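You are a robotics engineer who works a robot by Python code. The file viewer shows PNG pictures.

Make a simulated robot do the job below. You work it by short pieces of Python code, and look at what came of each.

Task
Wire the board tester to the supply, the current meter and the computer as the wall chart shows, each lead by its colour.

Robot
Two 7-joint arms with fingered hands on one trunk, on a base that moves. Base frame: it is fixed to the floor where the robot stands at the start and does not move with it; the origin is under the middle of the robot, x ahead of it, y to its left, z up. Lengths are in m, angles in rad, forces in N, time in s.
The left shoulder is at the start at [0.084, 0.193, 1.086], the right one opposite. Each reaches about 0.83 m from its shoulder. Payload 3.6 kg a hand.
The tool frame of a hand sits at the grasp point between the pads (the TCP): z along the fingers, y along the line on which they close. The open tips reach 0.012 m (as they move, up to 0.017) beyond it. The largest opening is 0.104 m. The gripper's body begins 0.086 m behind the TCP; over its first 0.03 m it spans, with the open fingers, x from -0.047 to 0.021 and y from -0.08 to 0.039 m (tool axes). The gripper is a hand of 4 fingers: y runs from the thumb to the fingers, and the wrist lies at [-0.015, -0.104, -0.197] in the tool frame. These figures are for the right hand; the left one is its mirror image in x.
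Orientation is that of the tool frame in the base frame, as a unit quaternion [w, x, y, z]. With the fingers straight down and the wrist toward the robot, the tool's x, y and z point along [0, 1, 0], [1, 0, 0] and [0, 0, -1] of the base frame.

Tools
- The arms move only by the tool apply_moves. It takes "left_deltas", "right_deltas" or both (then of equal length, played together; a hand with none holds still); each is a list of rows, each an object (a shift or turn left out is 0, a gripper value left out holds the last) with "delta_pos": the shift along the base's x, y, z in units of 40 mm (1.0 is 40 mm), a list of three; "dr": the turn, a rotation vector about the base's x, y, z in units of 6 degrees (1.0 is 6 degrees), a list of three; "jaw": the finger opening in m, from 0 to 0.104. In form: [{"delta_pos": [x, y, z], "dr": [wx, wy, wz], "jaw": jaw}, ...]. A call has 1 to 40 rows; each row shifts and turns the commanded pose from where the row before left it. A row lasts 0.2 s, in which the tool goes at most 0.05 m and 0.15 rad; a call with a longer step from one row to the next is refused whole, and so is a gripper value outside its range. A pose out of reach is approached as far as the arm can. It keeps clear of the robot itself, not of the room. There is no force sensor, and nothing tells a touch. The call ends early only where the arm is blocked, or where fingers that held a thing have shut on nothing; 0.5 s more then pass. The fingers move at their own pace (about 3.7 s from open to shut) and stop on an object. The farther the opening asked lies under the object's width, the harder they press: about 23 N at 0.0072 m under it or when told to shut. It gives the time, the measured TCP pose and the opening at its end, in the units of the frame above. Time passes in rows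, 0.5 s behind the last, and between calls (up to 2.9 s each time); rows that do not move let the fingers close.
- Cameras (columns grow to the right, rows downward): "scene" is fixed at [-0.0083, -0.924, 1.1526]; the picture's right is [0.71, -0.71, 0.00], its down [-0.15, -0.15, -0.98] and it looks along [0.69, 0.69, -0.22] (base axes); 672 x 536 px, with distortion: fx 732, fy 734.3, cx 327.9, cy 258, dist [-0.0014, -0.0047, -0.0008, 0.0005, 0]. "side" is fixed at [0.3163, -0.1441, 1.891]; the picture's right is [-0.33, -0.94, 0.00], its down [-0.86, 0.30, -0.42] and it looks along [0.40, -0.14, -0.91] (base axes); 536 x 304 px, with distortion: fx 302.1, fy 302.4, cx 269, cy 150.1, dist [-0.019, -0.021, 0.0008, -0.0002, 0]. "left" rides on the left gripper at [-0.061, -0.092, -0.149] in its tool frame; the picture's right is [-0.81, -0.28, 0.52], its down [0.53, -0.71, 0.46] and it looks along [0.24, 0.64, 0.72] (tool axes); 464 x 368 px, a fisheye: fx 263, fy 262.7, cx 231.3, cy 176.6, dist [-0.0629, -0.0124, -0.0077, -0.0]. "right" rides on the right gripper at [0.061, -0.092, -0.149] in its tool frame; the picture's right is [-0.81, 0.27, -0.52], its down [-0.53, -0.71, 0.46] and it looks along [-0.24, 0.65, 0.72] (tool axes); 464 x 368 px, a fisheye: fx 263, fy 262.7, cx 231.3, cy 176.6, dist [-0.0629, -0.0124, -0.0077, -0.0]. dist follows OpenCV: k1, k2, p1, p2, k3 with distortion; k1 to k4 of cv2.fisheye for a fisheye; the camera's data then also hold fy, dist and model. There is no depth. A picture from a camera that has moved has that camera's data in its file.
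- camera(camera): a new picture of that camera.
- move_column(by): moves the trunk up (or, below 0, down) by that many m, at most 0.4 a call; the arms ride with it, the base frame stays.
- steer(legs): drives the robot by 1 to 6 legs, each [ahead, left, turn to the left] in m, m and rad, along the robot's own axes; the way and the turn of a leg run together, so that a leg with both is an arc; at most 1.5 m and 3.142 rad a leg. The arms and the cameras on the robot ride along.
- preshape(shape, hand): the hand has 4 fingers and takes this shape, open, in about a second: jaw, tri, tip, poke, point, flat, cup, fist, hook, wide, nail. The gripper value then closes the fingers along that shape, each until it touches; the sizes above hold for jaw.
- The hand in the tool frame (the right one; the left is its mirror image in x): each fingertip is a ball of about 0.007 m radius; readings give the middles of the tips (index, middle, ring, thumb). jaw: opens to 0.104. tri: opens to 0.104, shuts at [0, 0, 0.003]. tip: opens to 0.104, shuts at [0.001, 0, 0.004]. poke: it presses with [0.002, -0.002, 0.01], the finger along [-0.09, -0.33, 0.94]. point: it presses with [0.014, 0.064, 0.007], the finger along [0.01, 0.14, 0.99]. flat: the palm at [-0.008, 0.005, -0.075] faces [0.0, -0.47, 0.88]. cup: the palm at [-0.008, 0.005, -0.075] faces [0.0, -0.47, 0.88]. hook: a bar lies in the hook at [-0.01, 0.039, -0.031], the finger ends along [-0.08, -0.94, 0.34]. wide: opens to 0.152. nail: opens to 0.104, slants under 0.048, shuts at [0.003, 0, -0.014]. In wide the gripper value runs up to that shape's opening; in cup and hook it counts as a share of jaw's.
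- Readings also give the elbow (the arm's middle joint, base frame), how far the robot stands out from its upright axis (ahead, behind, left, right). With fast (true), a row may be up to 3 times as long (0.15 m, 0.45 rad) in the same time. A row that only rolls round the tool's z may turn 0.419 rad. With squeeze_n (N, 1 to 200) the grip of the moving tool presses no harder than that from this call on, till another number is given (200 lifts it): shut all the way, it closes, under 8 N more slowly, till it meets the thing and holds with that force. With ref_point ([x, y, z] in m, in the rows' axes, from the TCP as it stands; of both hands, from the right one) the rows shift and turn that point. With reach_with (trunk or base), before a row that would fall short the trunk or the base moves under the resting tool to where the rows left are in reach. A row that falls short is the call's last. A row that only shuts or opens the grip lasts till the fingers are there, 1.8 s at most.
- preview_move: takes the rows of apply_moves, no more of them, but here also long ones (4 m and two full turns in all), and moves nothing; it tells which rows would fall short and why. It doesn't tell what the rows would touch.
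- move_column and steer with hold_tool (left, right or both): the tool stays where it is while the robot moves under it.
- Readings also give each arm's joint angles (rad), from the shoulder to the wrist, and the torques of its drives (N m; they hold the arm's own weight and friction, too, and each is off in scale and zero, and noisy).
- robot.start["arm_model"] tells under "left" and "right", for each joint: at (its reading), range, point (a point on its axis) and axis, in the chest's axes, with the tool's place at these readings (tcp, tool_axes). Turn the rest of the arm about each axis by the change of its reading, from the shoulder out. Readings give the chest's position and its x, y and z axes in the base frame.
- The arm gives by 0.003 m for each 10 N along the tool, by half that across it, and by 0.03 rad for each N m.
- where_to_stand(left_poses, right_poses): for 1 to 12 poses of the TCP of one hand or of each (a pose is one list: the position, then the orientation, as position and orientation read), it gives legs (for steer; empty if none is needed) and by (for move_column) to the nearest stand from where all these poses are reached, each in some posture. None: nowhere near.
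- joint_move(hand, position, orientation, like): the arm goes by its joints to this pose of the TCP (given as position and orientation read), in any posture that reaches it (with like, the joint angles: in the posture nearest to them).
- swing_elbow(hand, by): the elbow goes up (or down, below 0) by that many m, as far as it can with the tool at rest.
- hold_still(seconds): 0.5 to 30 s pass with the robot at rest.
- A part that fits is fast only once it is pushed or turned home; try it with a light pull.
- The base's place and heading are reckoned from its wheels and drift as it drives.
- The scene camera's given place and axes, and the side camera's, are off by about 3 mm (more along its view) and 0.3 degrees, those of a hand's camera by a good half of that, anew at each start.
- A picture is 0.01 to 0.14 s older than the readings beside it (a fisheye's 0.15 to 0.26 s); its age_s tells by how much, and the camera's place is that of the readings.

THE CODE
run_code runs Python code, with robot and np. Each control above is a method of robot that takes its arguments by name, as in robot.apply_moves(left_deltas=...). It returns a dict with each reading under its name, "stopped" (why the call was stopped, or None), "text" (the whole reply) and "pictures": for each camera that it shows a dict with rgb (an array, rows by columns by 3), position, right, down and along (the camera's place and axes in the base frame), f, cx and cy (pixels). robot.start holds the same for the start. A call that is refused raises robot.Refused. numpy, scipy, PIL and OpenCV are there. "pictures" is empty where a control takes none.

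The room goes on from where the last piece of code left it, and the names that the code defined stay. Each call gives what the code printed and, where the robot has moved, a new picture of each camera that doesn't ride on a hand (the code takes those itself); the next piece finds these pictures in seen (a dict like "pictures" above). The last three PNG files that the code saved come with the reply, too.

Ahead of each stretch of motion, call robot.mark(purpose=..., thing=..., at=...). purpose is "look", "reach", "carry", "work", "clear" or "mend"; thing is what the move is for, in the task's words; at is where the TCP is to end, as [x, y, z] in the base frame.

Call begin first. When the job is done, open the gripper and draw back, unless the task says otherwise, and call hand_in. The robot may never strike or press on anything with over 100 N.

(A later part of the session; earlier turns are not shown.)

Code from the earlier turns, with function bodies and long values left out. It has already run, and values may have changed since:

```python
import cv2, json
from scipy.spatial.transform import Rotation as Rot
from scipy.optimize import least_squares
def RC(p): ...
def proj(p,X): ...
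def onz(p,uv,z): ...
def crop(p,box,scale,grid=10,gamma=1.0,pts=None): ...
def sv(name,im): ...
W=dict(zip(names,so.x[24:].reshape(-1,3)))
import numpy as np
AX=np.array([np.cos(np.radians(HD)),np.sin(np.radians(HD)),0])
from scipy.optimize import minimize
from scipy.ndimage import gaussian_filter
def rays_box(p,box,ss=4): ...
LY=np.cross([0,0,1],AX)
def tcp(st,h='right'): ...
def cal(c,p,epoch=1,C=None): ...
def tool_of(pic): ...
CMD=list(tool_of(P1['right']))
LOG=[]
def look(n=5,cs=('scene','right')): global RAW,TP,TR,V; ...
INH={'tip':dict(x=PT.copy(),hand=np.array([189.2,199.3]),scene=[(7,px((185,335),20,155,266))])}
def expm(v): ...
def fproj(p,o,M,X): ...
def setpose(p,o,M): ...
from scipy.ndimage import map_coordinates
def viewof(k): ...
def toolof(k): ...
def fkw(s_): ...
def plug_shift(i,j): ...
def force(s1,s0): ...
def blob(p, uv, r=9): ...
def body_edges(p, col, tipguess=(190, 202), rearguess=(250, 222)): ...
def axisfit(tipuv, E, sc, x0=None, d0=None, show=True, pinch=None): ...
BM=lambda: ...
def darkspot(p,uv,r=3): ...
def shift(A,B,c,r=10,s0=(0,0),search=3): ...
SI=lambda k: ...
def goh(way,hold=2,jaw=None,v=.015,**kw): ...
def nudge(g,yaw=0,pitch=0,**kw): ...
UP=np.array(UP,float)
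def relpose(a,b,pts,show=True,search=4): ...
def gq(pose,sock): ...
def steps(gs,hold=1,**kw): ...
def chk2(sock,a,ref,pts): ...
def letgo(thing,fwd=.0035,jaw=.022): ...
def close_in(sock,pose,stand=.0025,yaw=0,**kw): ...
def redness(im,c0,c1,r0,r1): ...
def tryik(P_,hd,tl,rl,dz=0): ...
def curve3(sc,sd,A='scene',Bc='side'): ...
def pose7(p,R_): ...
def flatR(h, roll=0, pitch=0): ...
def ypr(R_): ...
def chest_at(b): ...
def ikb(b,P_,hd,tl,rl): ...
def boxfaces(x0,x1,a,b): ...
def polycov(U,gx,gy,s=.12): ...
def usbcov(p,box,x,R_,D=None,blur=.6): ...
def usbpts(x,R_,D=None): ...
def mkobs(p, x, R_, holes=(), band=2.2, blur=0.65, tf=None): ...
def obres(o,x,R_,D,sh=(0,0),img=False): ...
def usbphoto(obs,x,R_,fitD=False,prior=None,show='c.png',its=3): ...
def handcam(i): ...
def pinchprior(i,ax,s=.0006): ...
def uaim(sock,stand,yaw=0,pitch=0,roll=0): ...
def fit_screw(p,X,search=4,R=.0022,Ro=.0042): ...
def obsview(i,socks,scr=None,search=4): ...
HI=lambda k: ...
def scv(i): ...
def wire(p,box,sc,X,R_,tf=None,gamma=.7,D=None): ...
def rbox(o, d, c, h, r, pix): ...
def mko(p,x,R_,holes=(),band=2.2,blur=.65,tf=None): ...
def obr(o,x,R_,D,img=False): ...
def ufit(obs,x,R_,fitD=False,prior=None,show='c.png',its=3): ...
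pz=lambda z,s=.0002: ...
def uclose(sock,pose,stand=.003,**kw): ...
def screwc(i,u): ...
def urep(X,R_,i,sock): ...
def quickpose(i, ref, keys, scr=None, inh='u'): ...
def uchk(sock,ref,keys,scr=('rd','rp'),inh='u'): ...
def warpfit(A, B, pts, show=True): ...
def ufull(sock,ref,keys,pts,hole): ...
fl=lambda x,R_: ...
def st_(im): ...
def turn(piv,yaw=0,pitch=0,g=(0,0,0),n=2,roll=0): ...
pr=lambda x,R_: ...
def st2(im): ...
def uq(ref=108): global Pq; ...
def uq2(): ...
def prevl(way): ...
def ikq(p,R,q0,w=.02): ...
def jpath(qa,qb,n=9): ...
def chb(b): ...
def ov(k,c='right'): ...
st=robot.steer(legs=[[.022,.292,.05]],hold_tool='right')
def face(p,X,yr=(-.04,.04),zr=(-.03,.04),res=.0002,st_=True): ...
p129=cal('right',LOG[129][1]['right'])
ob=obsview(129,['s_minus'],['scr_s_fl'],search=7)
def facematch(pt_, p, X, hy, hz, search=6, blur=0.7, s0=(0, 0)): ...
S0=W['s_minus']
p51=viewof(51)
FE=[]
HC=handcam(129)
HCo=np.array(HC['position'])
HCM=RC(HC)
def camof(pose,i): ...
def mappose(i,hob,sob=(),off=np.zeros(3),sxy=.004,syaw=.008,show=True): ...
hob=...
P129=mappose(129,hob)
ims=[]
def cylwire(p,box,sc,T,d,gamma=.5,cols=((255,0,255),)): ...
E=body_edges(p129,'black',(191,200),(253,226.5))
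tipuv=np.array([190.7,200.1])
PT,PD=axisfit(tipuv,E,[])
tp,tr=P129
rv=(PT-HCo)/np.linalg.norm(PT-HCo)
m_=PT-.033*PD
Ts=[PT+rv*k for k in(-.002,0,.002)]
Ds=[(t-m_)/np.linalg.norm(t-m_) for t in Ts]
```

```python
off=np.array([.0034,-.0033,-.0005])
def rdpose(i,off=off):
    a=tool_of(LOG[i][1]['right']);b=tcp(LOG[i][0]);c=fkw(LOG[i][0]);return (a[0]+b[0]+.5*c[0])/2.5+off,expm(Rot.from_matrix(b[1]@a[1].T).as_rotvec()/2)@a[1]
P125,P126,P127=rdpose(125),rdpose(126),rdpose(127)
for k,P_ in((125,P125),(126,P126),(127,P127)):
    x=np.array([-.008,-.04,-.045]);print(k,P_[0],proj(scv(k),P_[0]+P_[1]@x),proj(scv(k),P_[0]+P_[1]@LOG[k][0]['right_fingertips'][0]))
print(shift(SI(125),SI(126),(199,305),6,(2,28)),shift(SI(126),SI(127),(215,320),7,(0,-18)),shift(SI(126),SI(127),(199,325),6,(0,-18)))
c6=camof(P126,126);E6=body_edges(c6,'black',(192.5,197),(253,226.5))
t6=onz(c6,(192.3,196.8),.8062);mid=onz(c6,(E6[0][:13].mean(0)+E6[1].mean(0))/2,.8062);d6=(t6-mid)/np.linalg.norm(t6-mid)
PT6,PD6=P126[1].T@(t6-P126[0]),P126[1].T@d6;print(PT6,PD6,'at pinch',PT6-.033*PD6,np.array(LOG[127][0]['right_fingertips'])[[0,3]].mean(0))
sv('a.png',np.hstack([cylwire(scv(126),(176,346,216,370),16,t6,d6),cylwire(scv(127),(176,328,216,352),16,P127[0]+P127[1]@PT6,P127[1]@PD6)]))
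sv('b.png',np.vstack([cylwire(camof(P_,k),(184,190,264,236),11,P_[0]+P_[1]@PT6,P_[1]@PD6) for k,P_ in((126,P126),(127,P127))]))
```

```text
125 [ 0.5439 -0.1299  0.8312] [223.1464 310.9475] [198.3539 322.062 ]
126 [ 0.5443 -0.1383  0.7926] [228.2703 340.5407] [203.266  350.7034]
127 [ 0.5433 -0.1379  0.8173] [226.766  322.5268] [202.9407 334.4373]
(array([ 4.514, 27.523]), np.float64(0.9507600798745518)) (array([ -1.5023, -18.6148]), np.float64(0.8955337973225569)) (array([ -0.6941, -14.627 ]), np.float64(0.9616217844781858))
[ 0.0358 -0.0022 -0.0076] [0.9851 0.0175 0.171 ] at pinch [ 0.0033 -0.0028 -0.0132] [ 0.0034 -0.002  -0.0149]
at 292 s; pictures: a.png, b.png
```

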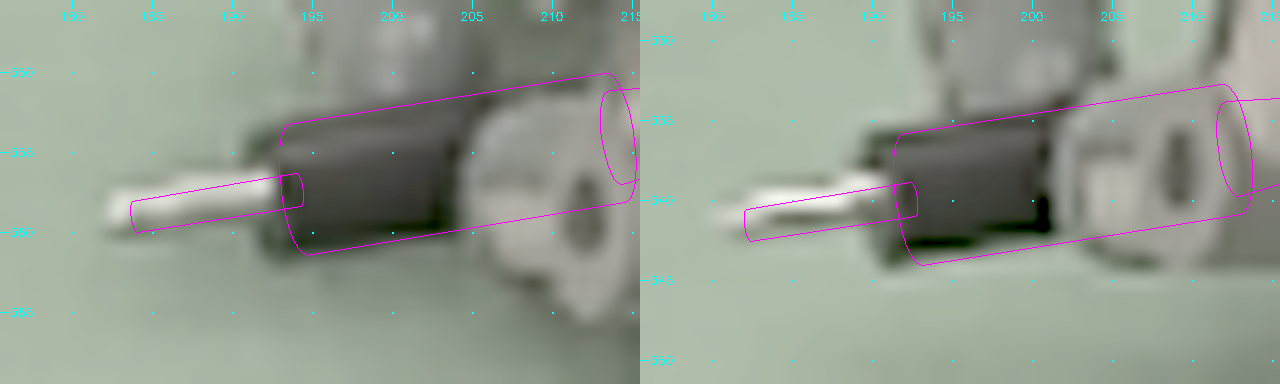

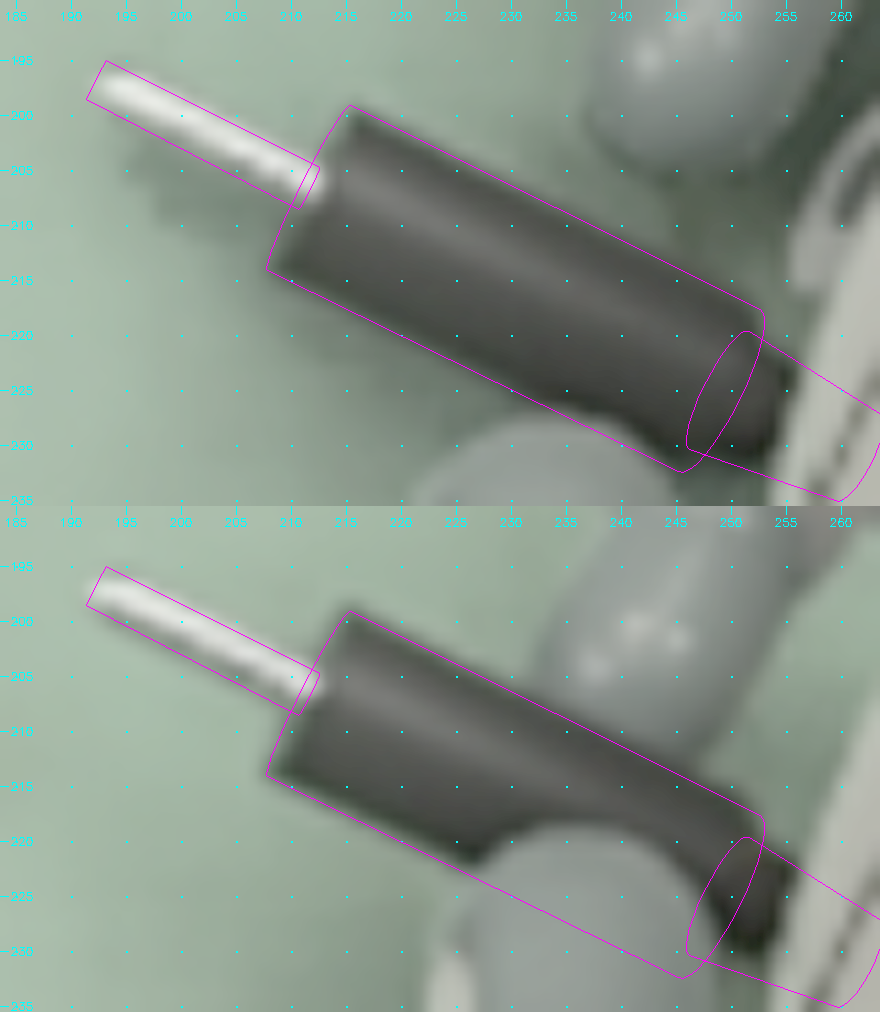

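```python
PTm,PDm=PT.copy(),PD.copy()
m_=PTm-.0335*PDm;m_=m_+.0008*(m_-HCo)/np.linalg.norm(m_-HCo);PT=PTm+.0053*rv;PD=(PT-m_)/np.linalg.norm(PT-m_);print(PT,PD);gq(P129,'s_minus')
close_in('s_minus',P129,stand=.026,yaw=-7)
look(24,('scene','right','left'));i=len(LOG)-1;print(i)
OFF=P129[0]-rdpose(129,0)[0]
def supob(i,P_=None):
    p=camof(P_ or rdpose(i,OFF),i);hob=[]
    if (S0-p['position'])@AX>.012:
        for nm_,X,hy,hz in(('disc',S0+.008*UP,.028,.023),('disp',S0+.052*UP+.003*LY,.016,.016),('V',S0+.052*UP-.07*LY,.016,.016)):
            u,e=facematch(p51,p,X,hy,hz,5);print(nm_,np.round(u-proj(p,X),2),round(e,3),end='; ')
            if e<.2: hob.append((X,u,.25))
    for k in('scr_s_fl','scr_s_fr'):
        u=proj(p,W[k])
        if u[1]>9 and u[0]>9:
            u2,c=fit_screw(p,W[k],6);print(k,np.round(u2-u,2),round(c,2),end='; ')
            if c>.85: hob.append((W[k],u2,.7))
    for k in('y1b','y2b'):
        u=proj(p,W[k])
        if u[1]>9 and u[0]<450: hob.append((W[k],blob(p,u,8),.6))
    print();return hob
Pi_=mappose(i,supob(i),off=OFF,sxy=.002);gq(Pi_,'s_minus');PS={129:P129,i:Pi_}
def showp(i,P_):
    T=P_[0]+P_[1]@PT;u=np.round(proj(scv(i),T)).astype(int);print('pipA',proj(scv(i),P_[0]+P_[1]@INH['pipA']['x']))
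    sv('a.png',cylwire(scv(i),(u[0]-34,u[1]-11,u[0]+8,u[1]+16),29,T,P_[1]@PD))
    sv('b.png',cylwire(camof(P_,i),(160,180,264,236),12,T,P_[1]@PD))
    sv('c.png',crop(camof(P_,i),(0,0,464,368),2,40,.7,proj(camof(P_,i),S0[None])))
showp(i,Pi_)
```

```text
[ 0.0353 -0.0032 -0.0048] [ 0.9622 -0.0193  0.2718]
socket-tip (ahead,left,up) [37.21  4.2   1.91] dir deg [-1.3 -6.3]
t 293.5 stopped None pos [0.7175, 0.0858, 0.8304] w 0.0054 q [-0.6, 2.342, 0.887, 1.78, 1.482, -1.271, 3.009] tips [0.0034, 0.0076, -0.0124] [0.003, -0.0136, -0.0166] tq [14.76, 1.59, 9.11, -0.75, -0.28, -0.11, 0.05] chest [0.1733, 0.2086, 1.099]
tool [0.7186 0.0867 0.8296] -cmd mm [ 1.2 -0.3 -0.4] deg [-0.03  0.24  0.33] read-tool [-1.1 -0.9  0.8]
130
disc [-1.7  -1.28] 0.077; disp [-1.72 -1.48] 0.037; V [-1.53 -0.94] 0.039; scr_s_fl [-2.3  -0.95] 0.92; 
130 d [-1.3  0.2  0.1  0.5  3.3  2.4] sd [0.2  0.2  0.35 2.45 2.72 1.88] res [ 0.2  0.5 -0.8  0.3  0.8  0.1  0.1 -1.5 -0.2 -2.  -0.7  0.1  0.1  0.1  0.8  0.3]
socket-tip (ahead,left,up) [26.48 -0.24  0.26] dir deg [-6.7 -0.1]
pipA [222.828 283.787]
at 294 s; pictures: scene, side, a.png, b.png, c.png
```

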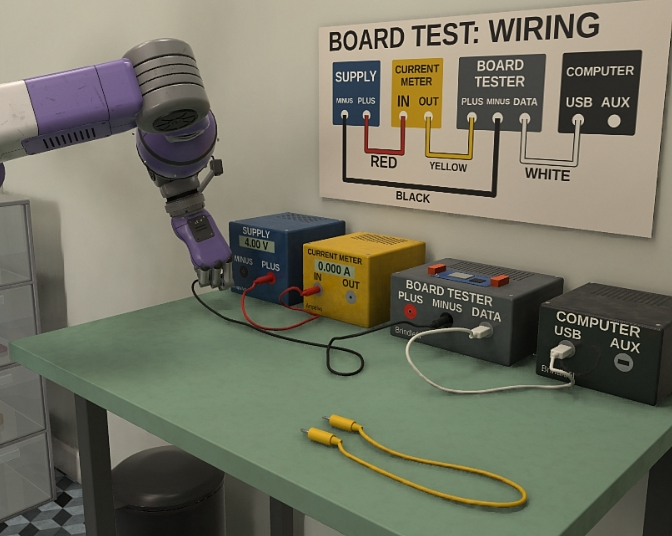

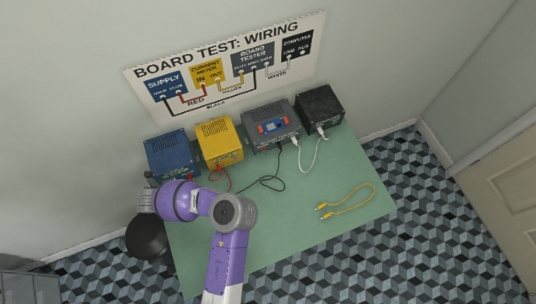

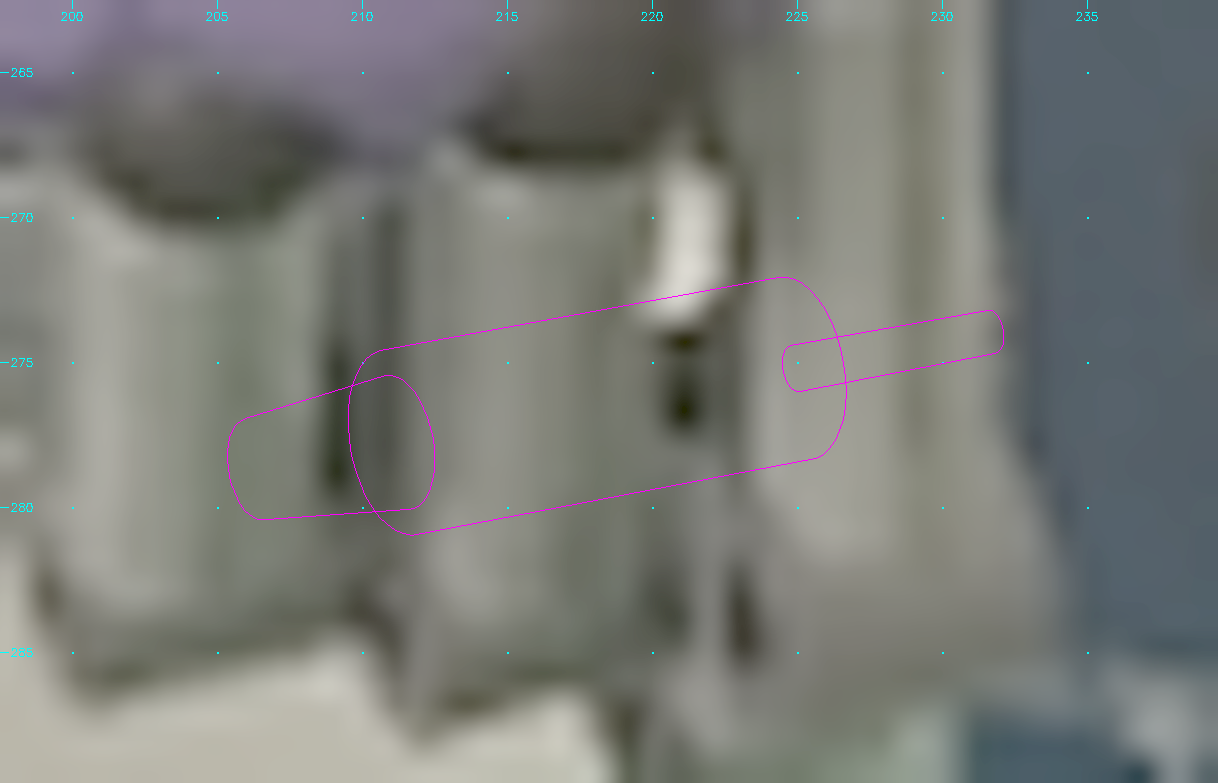

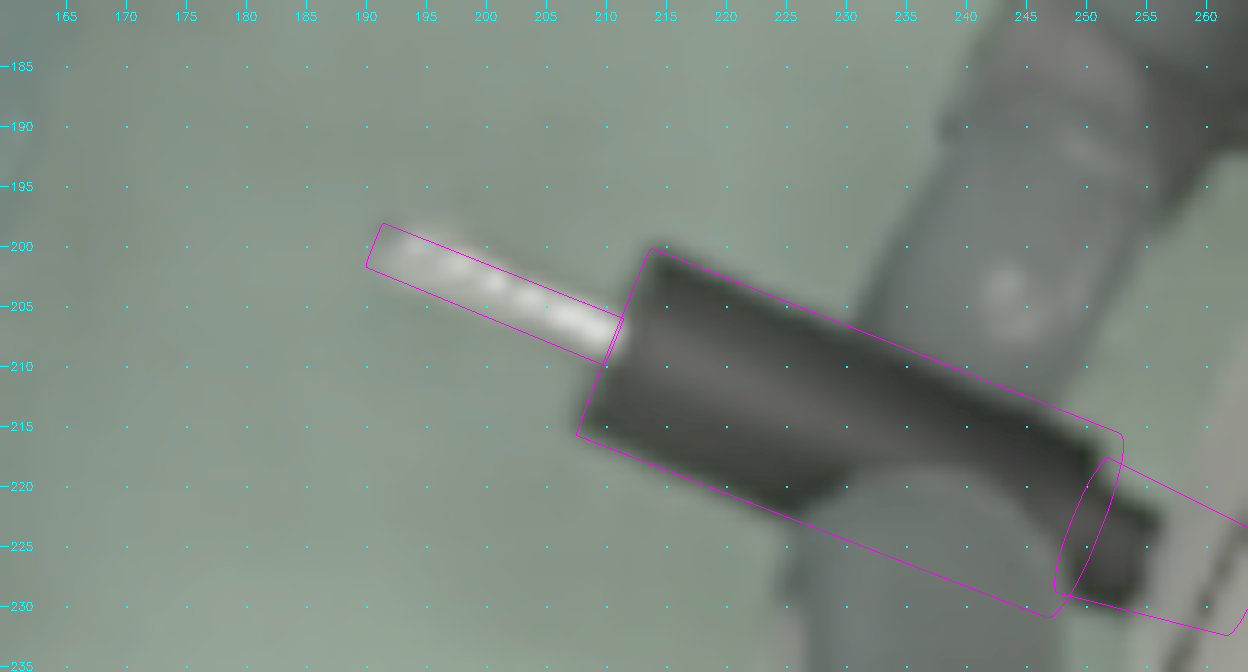

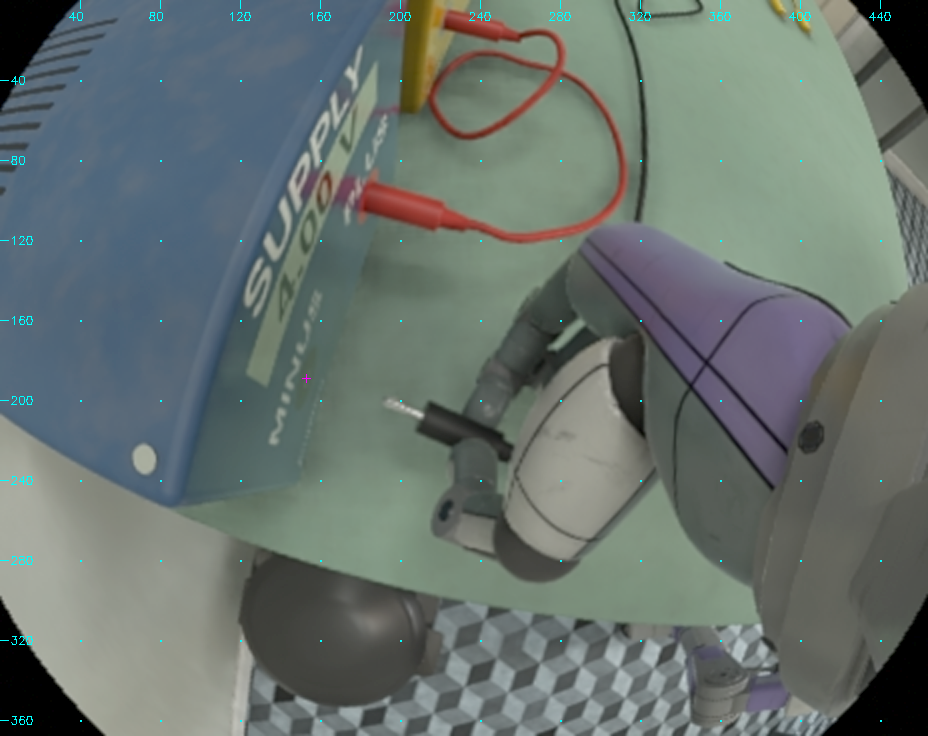

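```python
np.set_printoptions(linewidth=200)
g_=LOG[130][1]['scene']['rgb'].astype(float).mean(2)
print(np.c_[np.arange(267,288),g_[267:288,207:213].round(),np.zeros(21),g_[267:288,218:226].round()])
def topedge(i,P_,x,PT_,PD_):
    p=scv(i);T=P_[0]+P_[1]@PT_;d=P_[1]@PD_;e1=np.cross(d,T-p['position']);e1/=np.linalg.norm(e1);e2=np.cross(d,e1);th=np.linspace(0,6.284,120)
    Q=np.concatenate([T-s*d+.0055*(np.outer(np.cos(th),e1)+np.outer(np.sin(th),e2)) for s in np.linspace(.0145,.0415,80)]);U=proj(p,Q);m=abs(U[:,0]-x)<.1
    return U[m,1].min(),U[m,1].max()
print(topedge(129,P129,222.3,PT,PD),topedge(130,PS[130],221.1,PT,PD))
sv('a.png',np.hstack([crop(LOG[k][1]['left'],(432,52,462,82),20,5,.6,proj(cal('left',LOG[k][1]['left']),np.array([S0,PS[k][0]+PS[k][1]@PT,PS[k][0]+PS[k][1]@(PT-.014*PD)]))) for k in(129,130)]))
```

```text
[[267.  23.  24.  32.  47.  51.  49.   0.  20.  20.  19.  36.  22.  47.  51.  54.]
 [268.  22.  19.  25.  37.  38.  48.   0.  16.  19.  37.  62.  24.  38.  49.  53.]
 [269.  16.  29.  50.  56.  45.  54.   0.  52.  59.  64. 122.  93.  35.  52.  55.]
 [270.  33.  64.  58.  48.  28.  52.   0.  64.  56.  54. 152. 123.  30.  55.  58.]
 [271.  68.  75.  47.  41.  27.  54.   0.  57.  52.  64. 163. 121.  22.  60.  62.]
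 [272.  71.  75.  42.  39.  27.  54.   0.  51.  50.  83. 179. 125.  29.  71.  73.]
 [273.  67.  74.  39.  39.  27.  55.   0.  48.  52. 111. 150.  53.  36.  78.  80.]
 [274.  67.  66.  31.  37.  28.  55.   0.  47.  52.  46.  20.  24.  39.  82.  83.]
 [275.  67.  68.  17.  31.  27.  53.   0.  49.  55.  43.  20.  31.  37.  84.  86.]
 [276.  64.  71.  18.  29.  27.  53.   0.  50.  54.  39.  10.  26.  37.  91.  90.]
 [277.  60.  60.  16.  28.  26.  54.   0.  52.  54.  44.   9.  29.  39.  95.  93.]
 [278.  59.  52.  13.  27.  26.  55.   0.  51.  52.  53.  47.  47.  45.  95.  96.]
 [279.  59.  52.  11.  28.  30.  54.   0.  50.  50.  49.  50.  65.  47.  95.  99.]
 [280.  59.  51.  31.  30.  33.  54.   0.  48.  50.  41.  50.  64.  54.  73.  99.]
 [281.  59.  54.  38.  37.  39.  59.   0.  46.  51.  39.  47.  65.  60.  64.  87.]
 [282.  58.  50.  44.  36.  37.  60.   0.  45.  49.  34.  38.  60.  39.  66.  72.]
 [283.  46.  45.  38.  24.  48.  55.   0.  46.  46.  24.  31.  60.  20.  60.  69.]
 [284.  38.  37.  40.  25.  27.  57.   0.  43.  38.  27.  24.  60.  15.  45.  63.]
 [285.  57.  67.  96.  74.  31.  60.   0.  37.  36.  36.  45.  67.  22.  41.  61.]
 [286. 125. 138. 150. 110.  54.  62.   0.  37.  42.  48.  73.  81.  53.  56.  59.]
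 [287. 133. 133. 135. 133.  76.  63.   0.  60.  23.  42.  73.  87.  65.  61.  56.]]
(np.float64(273.84563515402726), np.float64(280.187889768054)) (np.float64(272.6627054019293), np.float64(279.1829069589067))
at 294 s; pictures: a.png
```

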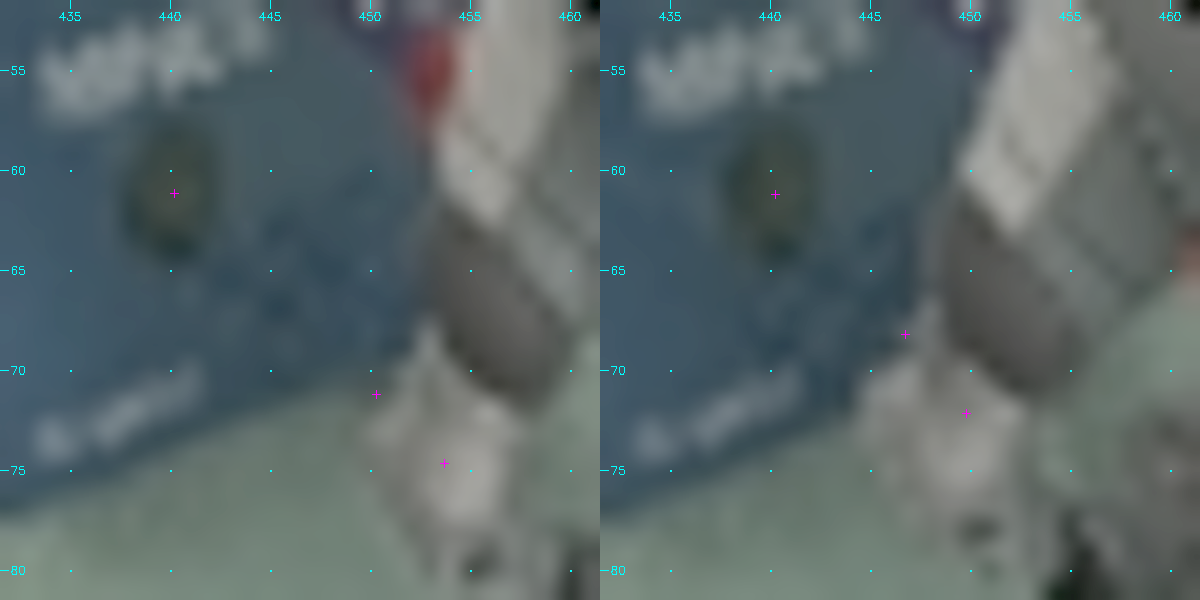

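```python
m_=PT-.0335*PD;m_=m_+.0005*(m_-HCo)/np.linalg.norm(m_-HCo);PT=PT+.0009*rv;PD=(PT-m_)/np.linalg.norm(PT-m_);print(PT,PD);gq(PS[130],'s_minus')
OFF=(PS[130][0]-rdpose(130,0)[0]+OFF)/2
close_in('s_minus',PS[130],stand=.0028,yaw=-2.5)
look(16,('scene','right','left'));i=len(LOG)-1;print(i);plug_shift(130,i)
P_=rdpose(i,OFF);print(proj(scv(i),P_[0]+P_[1]@INH['pipA']['x']),darkspot(scv(i),proj(scv(i),P_[0]+P_[1]@INH['pipA']['x'])))
for k in(129,130): u=proj(scv(k),PS[k][0]+PS[k][1]@INH['pipA']['x']);print(k,darkspot(scv(k),u)-u)
PS[i]=mappose(i,supob(i),off=OFF,sxy=.0015,syaw=.003);gq(PS[i],'s_minus');showp(i,PS[i])
```

```text
[ 0.0351 -0.0027 -0.0041] [ 0.9595 -0.013   0.2816]
socket-tip (ahead,left,up) [26.44 -0.14  1.16] dir deg [-6.8 -0.8]
t 294.6 stopped None pos [0.74, 0.0841, 0.8306] w 0.0054 q [-0.616, 2.358, 0.888, 1.698, 1.478, -1.232, 2.887] tips [0.0034, 0.0076, -0.0124] [0.003, -0.0136, -0.0166] tq [15.74, 1.46, 9.13, -0.61, -0.37, -0.07, 0.05] chest [0.1733, 0.2086, 1.0989]
tool [0.7403 0.0842 0.8305] -cmd mm [-0.4 -1.3 -0.1] deg [-0.16  0.27  0.08] read-tool [-0.3 -0.1  0.1]
131
plug shift px [-0.05 -0.17] corr 0.98
[236.4594 281.1949] [235.8062 281.3406]
129 [-0.3121  0.0203]
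130 [-1.263  -0.1345]
disc [ 0.34 -1.46] 0.266; disp [ 0.6 -1.4] 0.071; V [ 0.56 -1.2 ] 0.106; scr_s_fl [ 0.06 -1.58] 0.91; 
131 d [-0.2  0.2 -0.7 -5.6  3.2  1. ] sd [0.28 0.25 0.43 3.   3.39 1.44] res [-0.5 -0.1  0.5  0.5  0.3 -0.4  0.5 -0.6  0.  -1.5 -0.1  0.1 -0.8 -1.4  0.8  0.3]
socket-tip (ahead,left,up) [3.51 0.42 0.94] dir deg [-2.9 -0. ]
pipA [236.3502 281.3924]
at 295 s; pictures: scene, side, a.png, b.png, c.png
```

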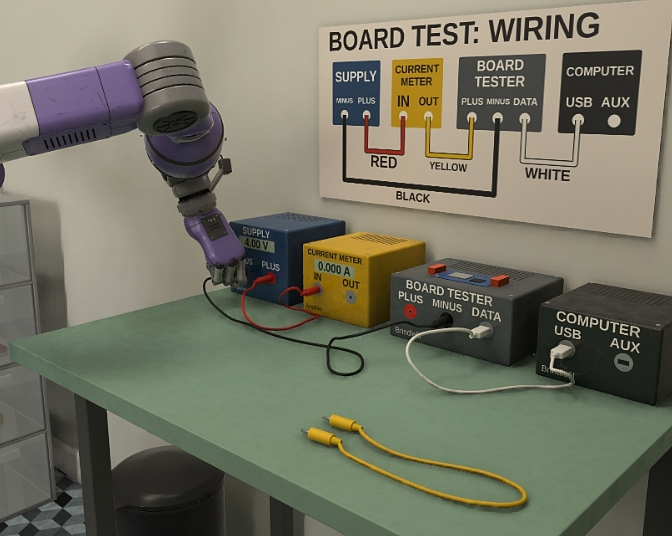

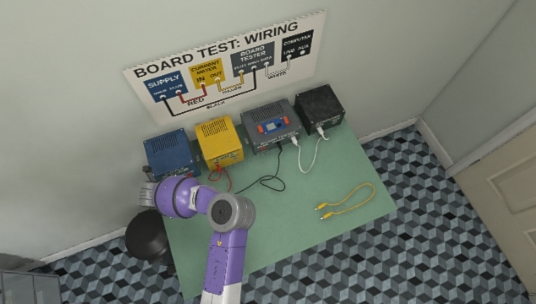

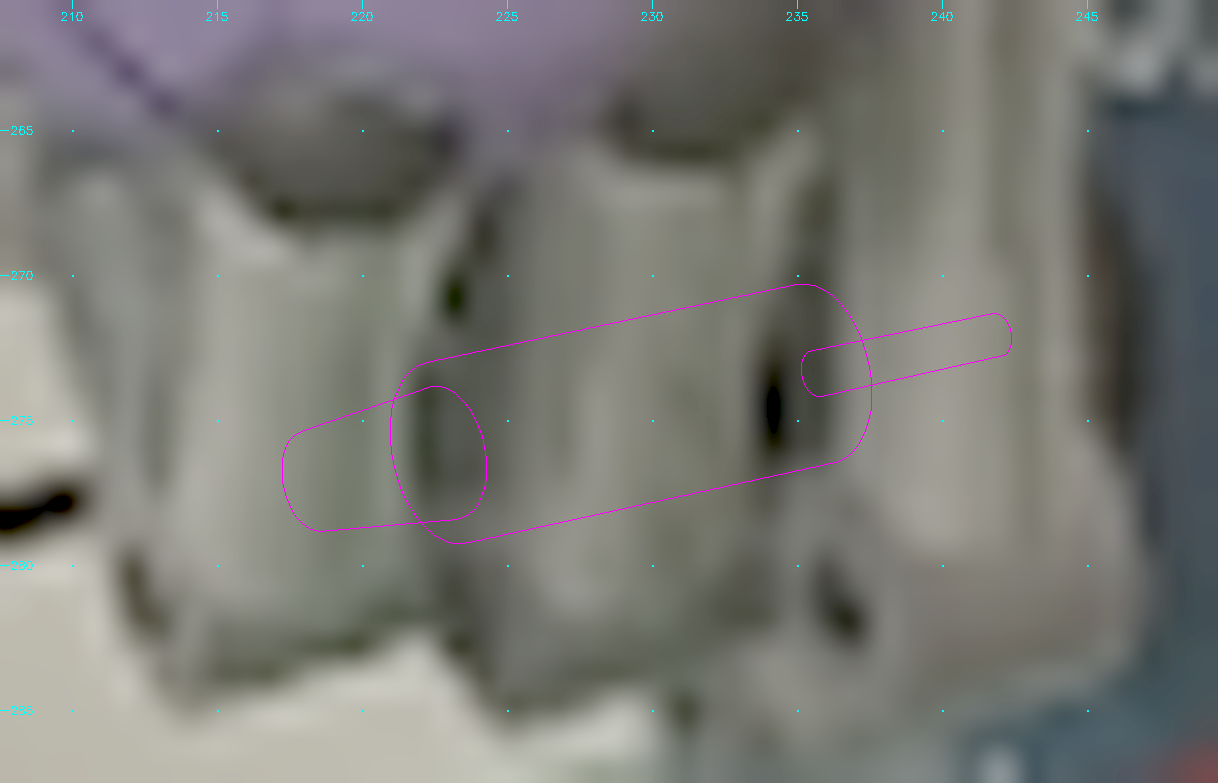

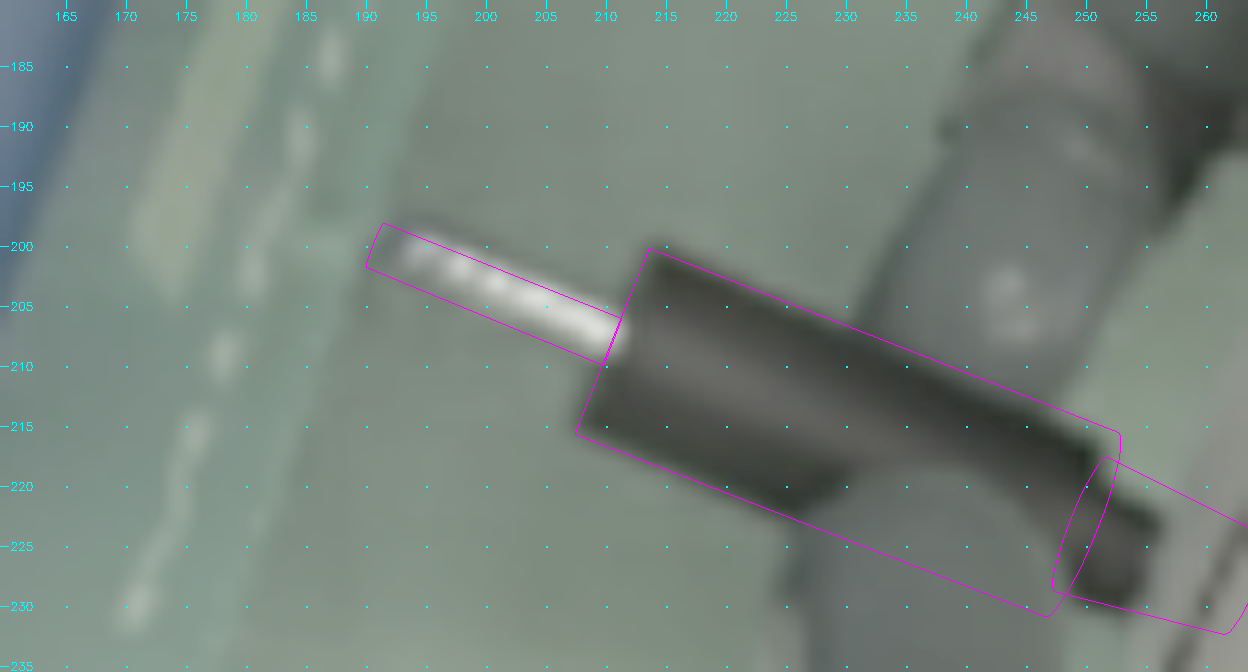

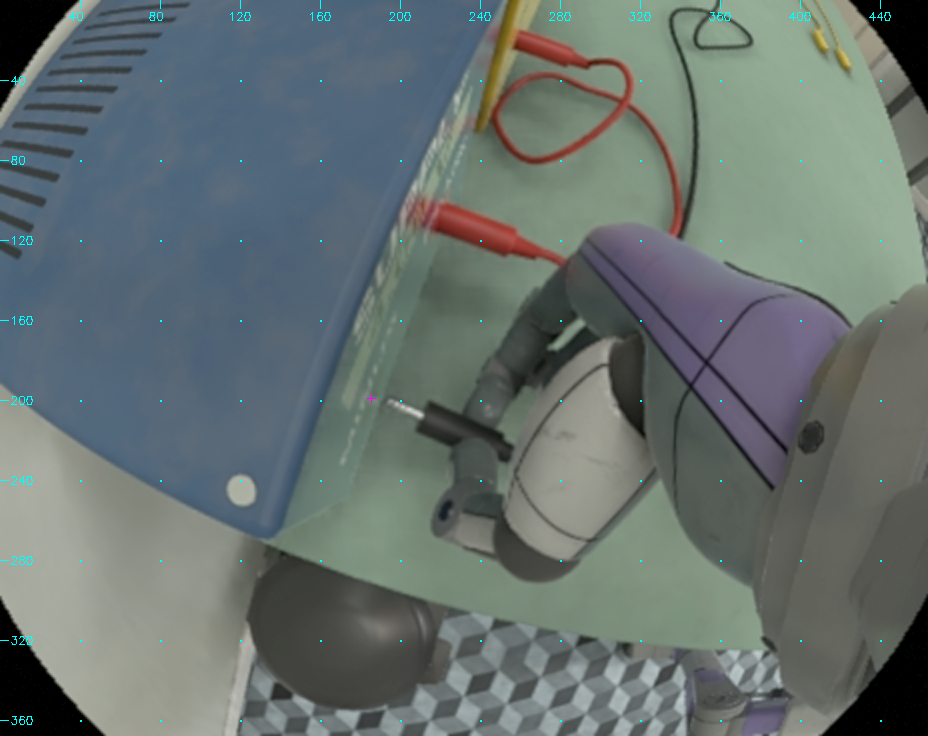

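```python
robot.mark(purpose='work',thing='black lead into the supply MINUS socket',at=(CMD[0]+.0175*AX).tolist())
steps([[.0012,.0005,.0009],[.0012,0,0],[.0015,0,0],[.0018,0,0],[.0018,0,0]],hold=2)
def schk(ref=131):
    look(10);i=len(LOG)-1;print(i);plug_shift(ref,i);force(st,LOG[ref][0])
    PS[i]=mappose(i,supob(i),off=OFF,sxy=.0015,syaw=.003);gq(PS[i],'s_minus');showp(i,PS[i]);return i
schk()
```

```text
t 296.3 stopped None pos [0.7448, 0.0856, 0.8317] w 0.0054 q [-0.621, 2.37, 0.89, 1.67, 1.491, -1.23, 2.871] tips [0.0037, 0.0084, -0.0133] [0.0024, -0.0115, -0.0158] tq [17.4, 1.27, 10.86, -3.09, -1.45, 0.52, 0.19] chest [0.1719, 0.2091, 1.0982]
tool [0.7474 0.0846 0.8321] -cmd mm [-0.8 -1.8  0.6] deg [-0.32  0.33 -0.05] read-tool [-2.6  1.  -0.4]
132
plug shift px [2.06 0.67] corr 0.99
push force est [6.1 0.3 1.2]
scr_s_fl [-2.16 -1.63] 0.91; 
132 d [-0.8 -0.2  0.1 -2.5 -0.1  2.6] sd [0.42 0.34 0.86 2.92 3.67 1.79] res [ 0.1  0.1 -1.6 -0.4  1.5 -0.3 -0.5 -0.1  0.1 -0.6 -0.   0.9]
socket-tip (ahead,left,up) [-1.41  0.09 -0.96] dir deg [-3.  0.]
pipA [238.3657 279.7808]
at 296 s; pictures: scene, side, a.png, b.png, c.png
```

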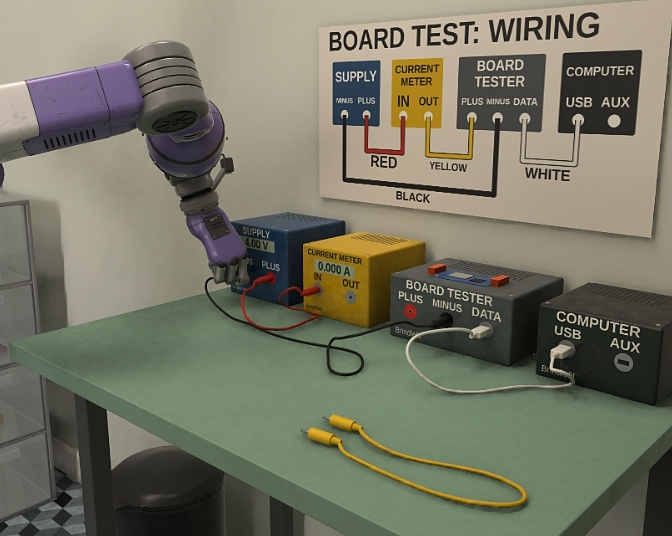

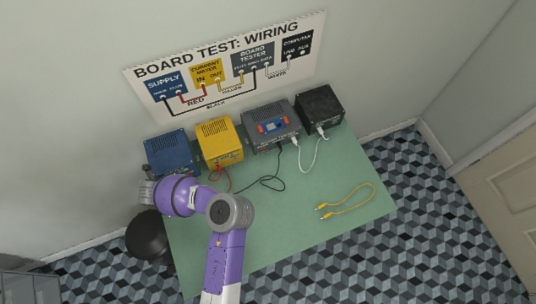

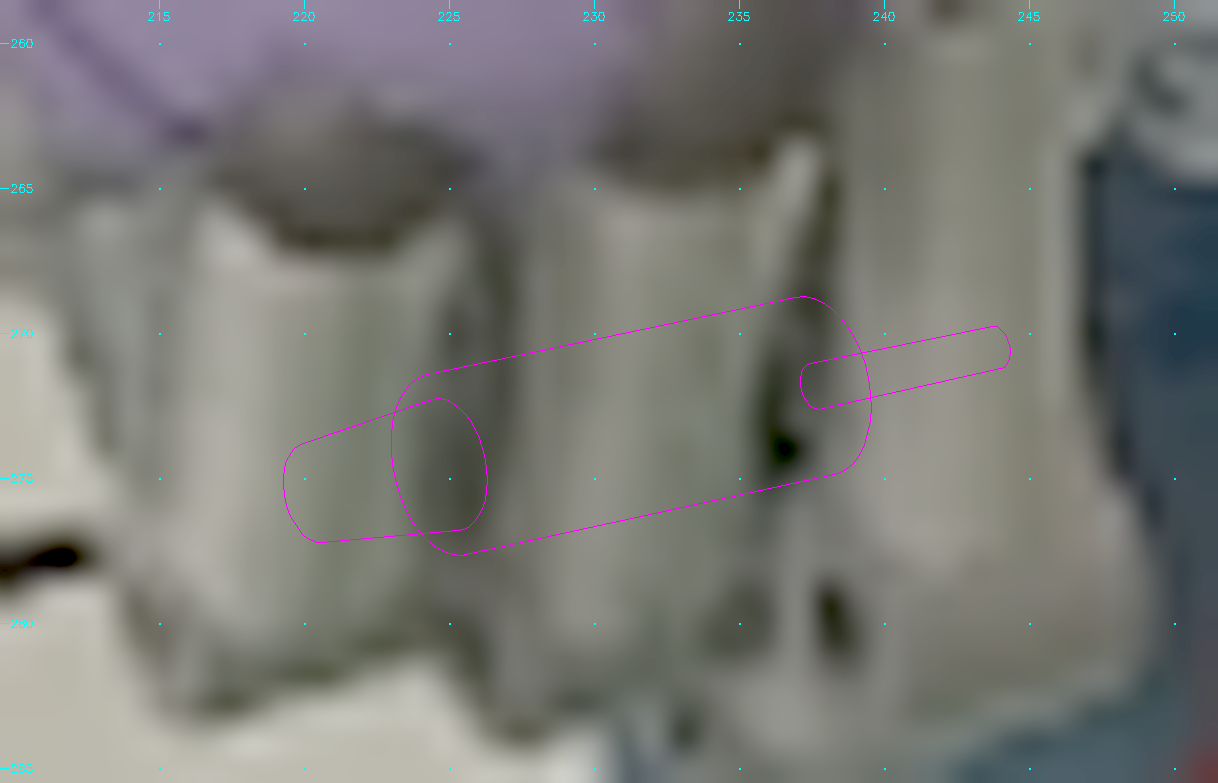

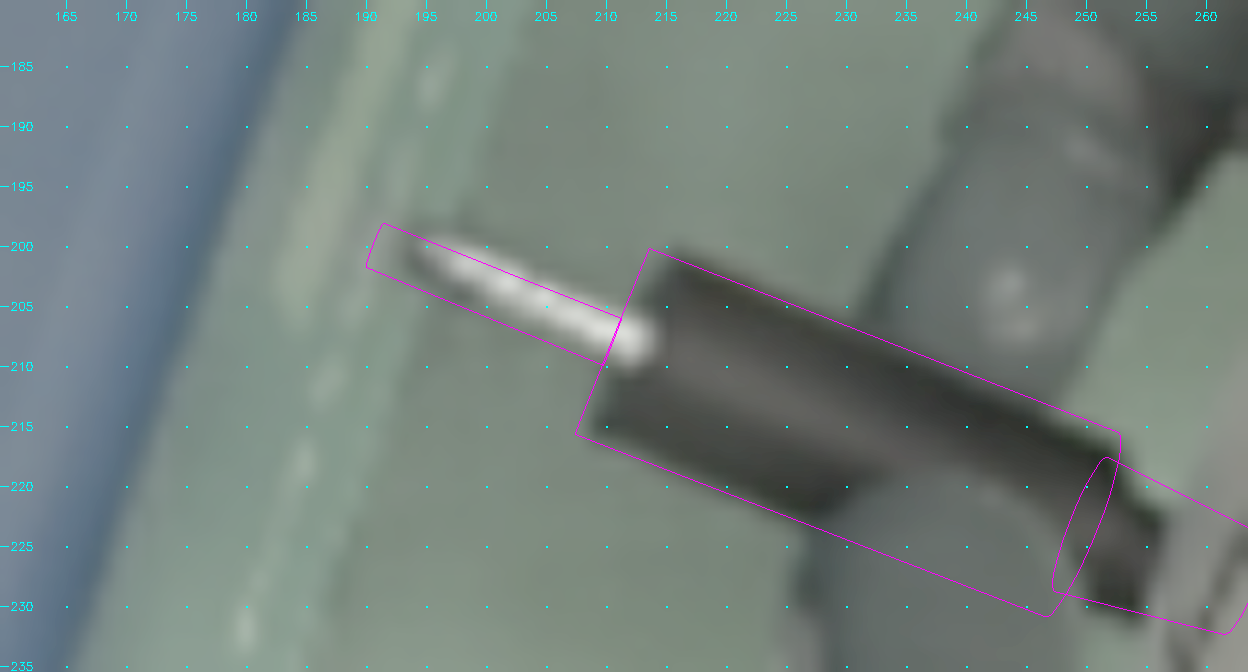

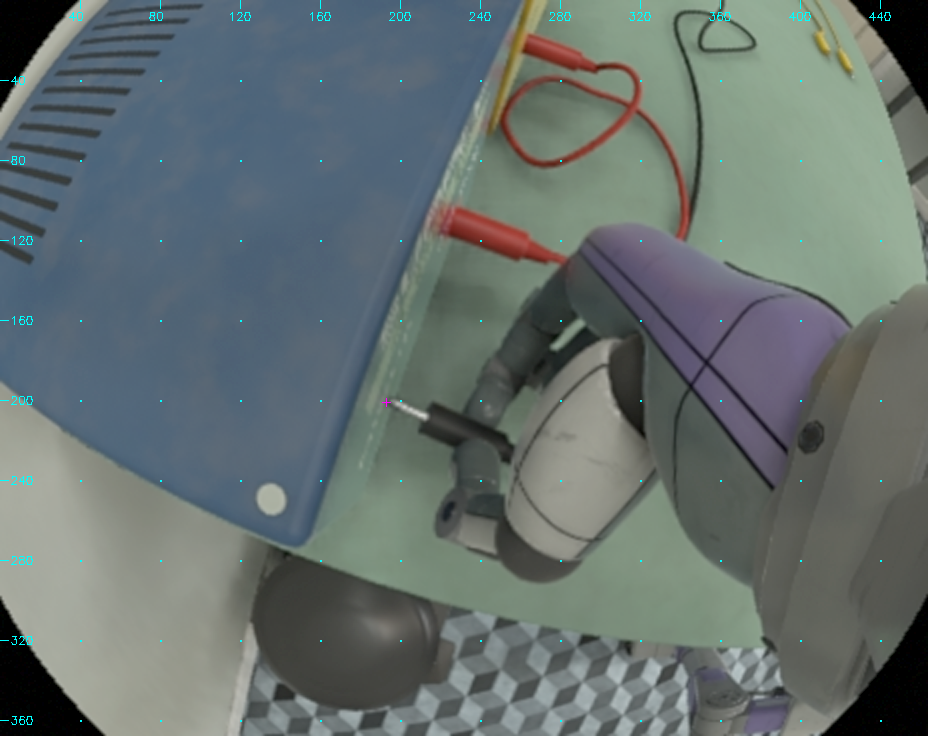

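```python
robot.mark(purpose='mend',thing='black lead into the supply MINUS socket',at=(CMD[0]-.006*AX).tolist())
steps([[-.003,0,0],[-.003,0,-.0007]],hold=2)
look(24);i=len(LOG)-1;print(i);plug_shift(131,i);force(st,LOG[131][0])
PS[i]=mappose(i,supob(i),off=OFF,sxy=.0015,syaw=.003);gq(PS[i],'s_minus');showp(i,PS[i])
XK=INH['kn52']['x']
for k in(130,132,i):
    u0=proj(scv(131),PS[131][0]+PS[131][1]@XK);u1=proj(scv(k),PS[k][0]+PS[k][1]@XK);s=shift(SI(131),SI(k),np.round(u0)+[0,-2],7,np.round(u1-u0));print(k,s[0]-(u1-u0),s[1])
g_=LOG[125][1]['scene']['rgb'].astype(float).mean(2);print(g_[349:365,196:208:2].round())
```

```text
t 297.2 stopped None pos [0.7415, 0.0857, 0.8322] w 0.0054 q [-0.614, 2.363, 0.888, 1.689, 1.484, -1.232, 2.883] tips [0.0043, 0.0082, -0.0129] [0.0022, -0.0134, -0.0158] tq [15.15, 1.31, 9.33, -1.02, -0.36, -0.11, 0.05] chest [0.1746, 0.2093, 1.0985]
tool [0.7425 0.0851 0.8318] -cmd mm [ 0.3 -1.   0.9] deg [-0.28  0.3   0.05] read-tool [-1.   0.6  0.4]
133
plug shift px [0.07 0.2 ] corr 0.99
push force est [ 0.2 -0.2 -0.6]
disc [ 1.06 -1.49] 0.357; disp [ 1.36 -0.86] 0.101; V [ 1.42 -1.36] 0.128; scr_s_fl [ 0.73 -1.49] 0.91; 
133 d [ 0.4  0.4 -1.  -2.4  1.   0.8] sd [0.26 0.25 0.43 2.92 3.28 1.49] res [-0.3 -0.8  0.1  0.6  0.5  0.8 -1.3 -0.6  2.5 -0.1  0.3  0.2 -1.1 -0.6  0.3  0.3]
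socket-tip (ahead,left,up) [ 0.73 -0.82 -0.18] dir deg [-3.   0.1]
pipA [237.0451 280.3924]
130 [0.4796 0.2087] 0.9216732486387338
132 [0.0326 0.4045] 0.9629793928041565
133 [-0.3292  0.0258] 0.9591478120602699
[[107. 106. 106. 102. 100. 100.]
 [107. 104. 105. 102. 102. 100.]
 [108. 108. 108. 105.  92.  74.]
 [108.  91.  69.  52.  31.  23.]
 [ 47.  35.  24.  27.  30.  30.]
 [ 34.  38.  36.  31.  27.  25.]
 [ 39.  31.  26.  23.  20.  19.]
 [ 26.  23.  21.  20.  18.  17.]
 [ 21.  20.  18.  17.  15.  14.]
 [ 17.  17.  16.  14.  12.  11.]
 [ 13.  13.  11.  11.   7.   7.]
 [ 10.   9.   9.  10.  27.  48.]
 [ 18.  27.  48.  62.  70.  62.]
 [ 61.  71.  68.  67.  70.  66.]
 [ 71.  75.  74.  70.  75.  72.]
 [ 83.  84.  83.  81.  81.  81.]]
at 297 s; pictures: scene, side, a.png, b.png, c.png
```

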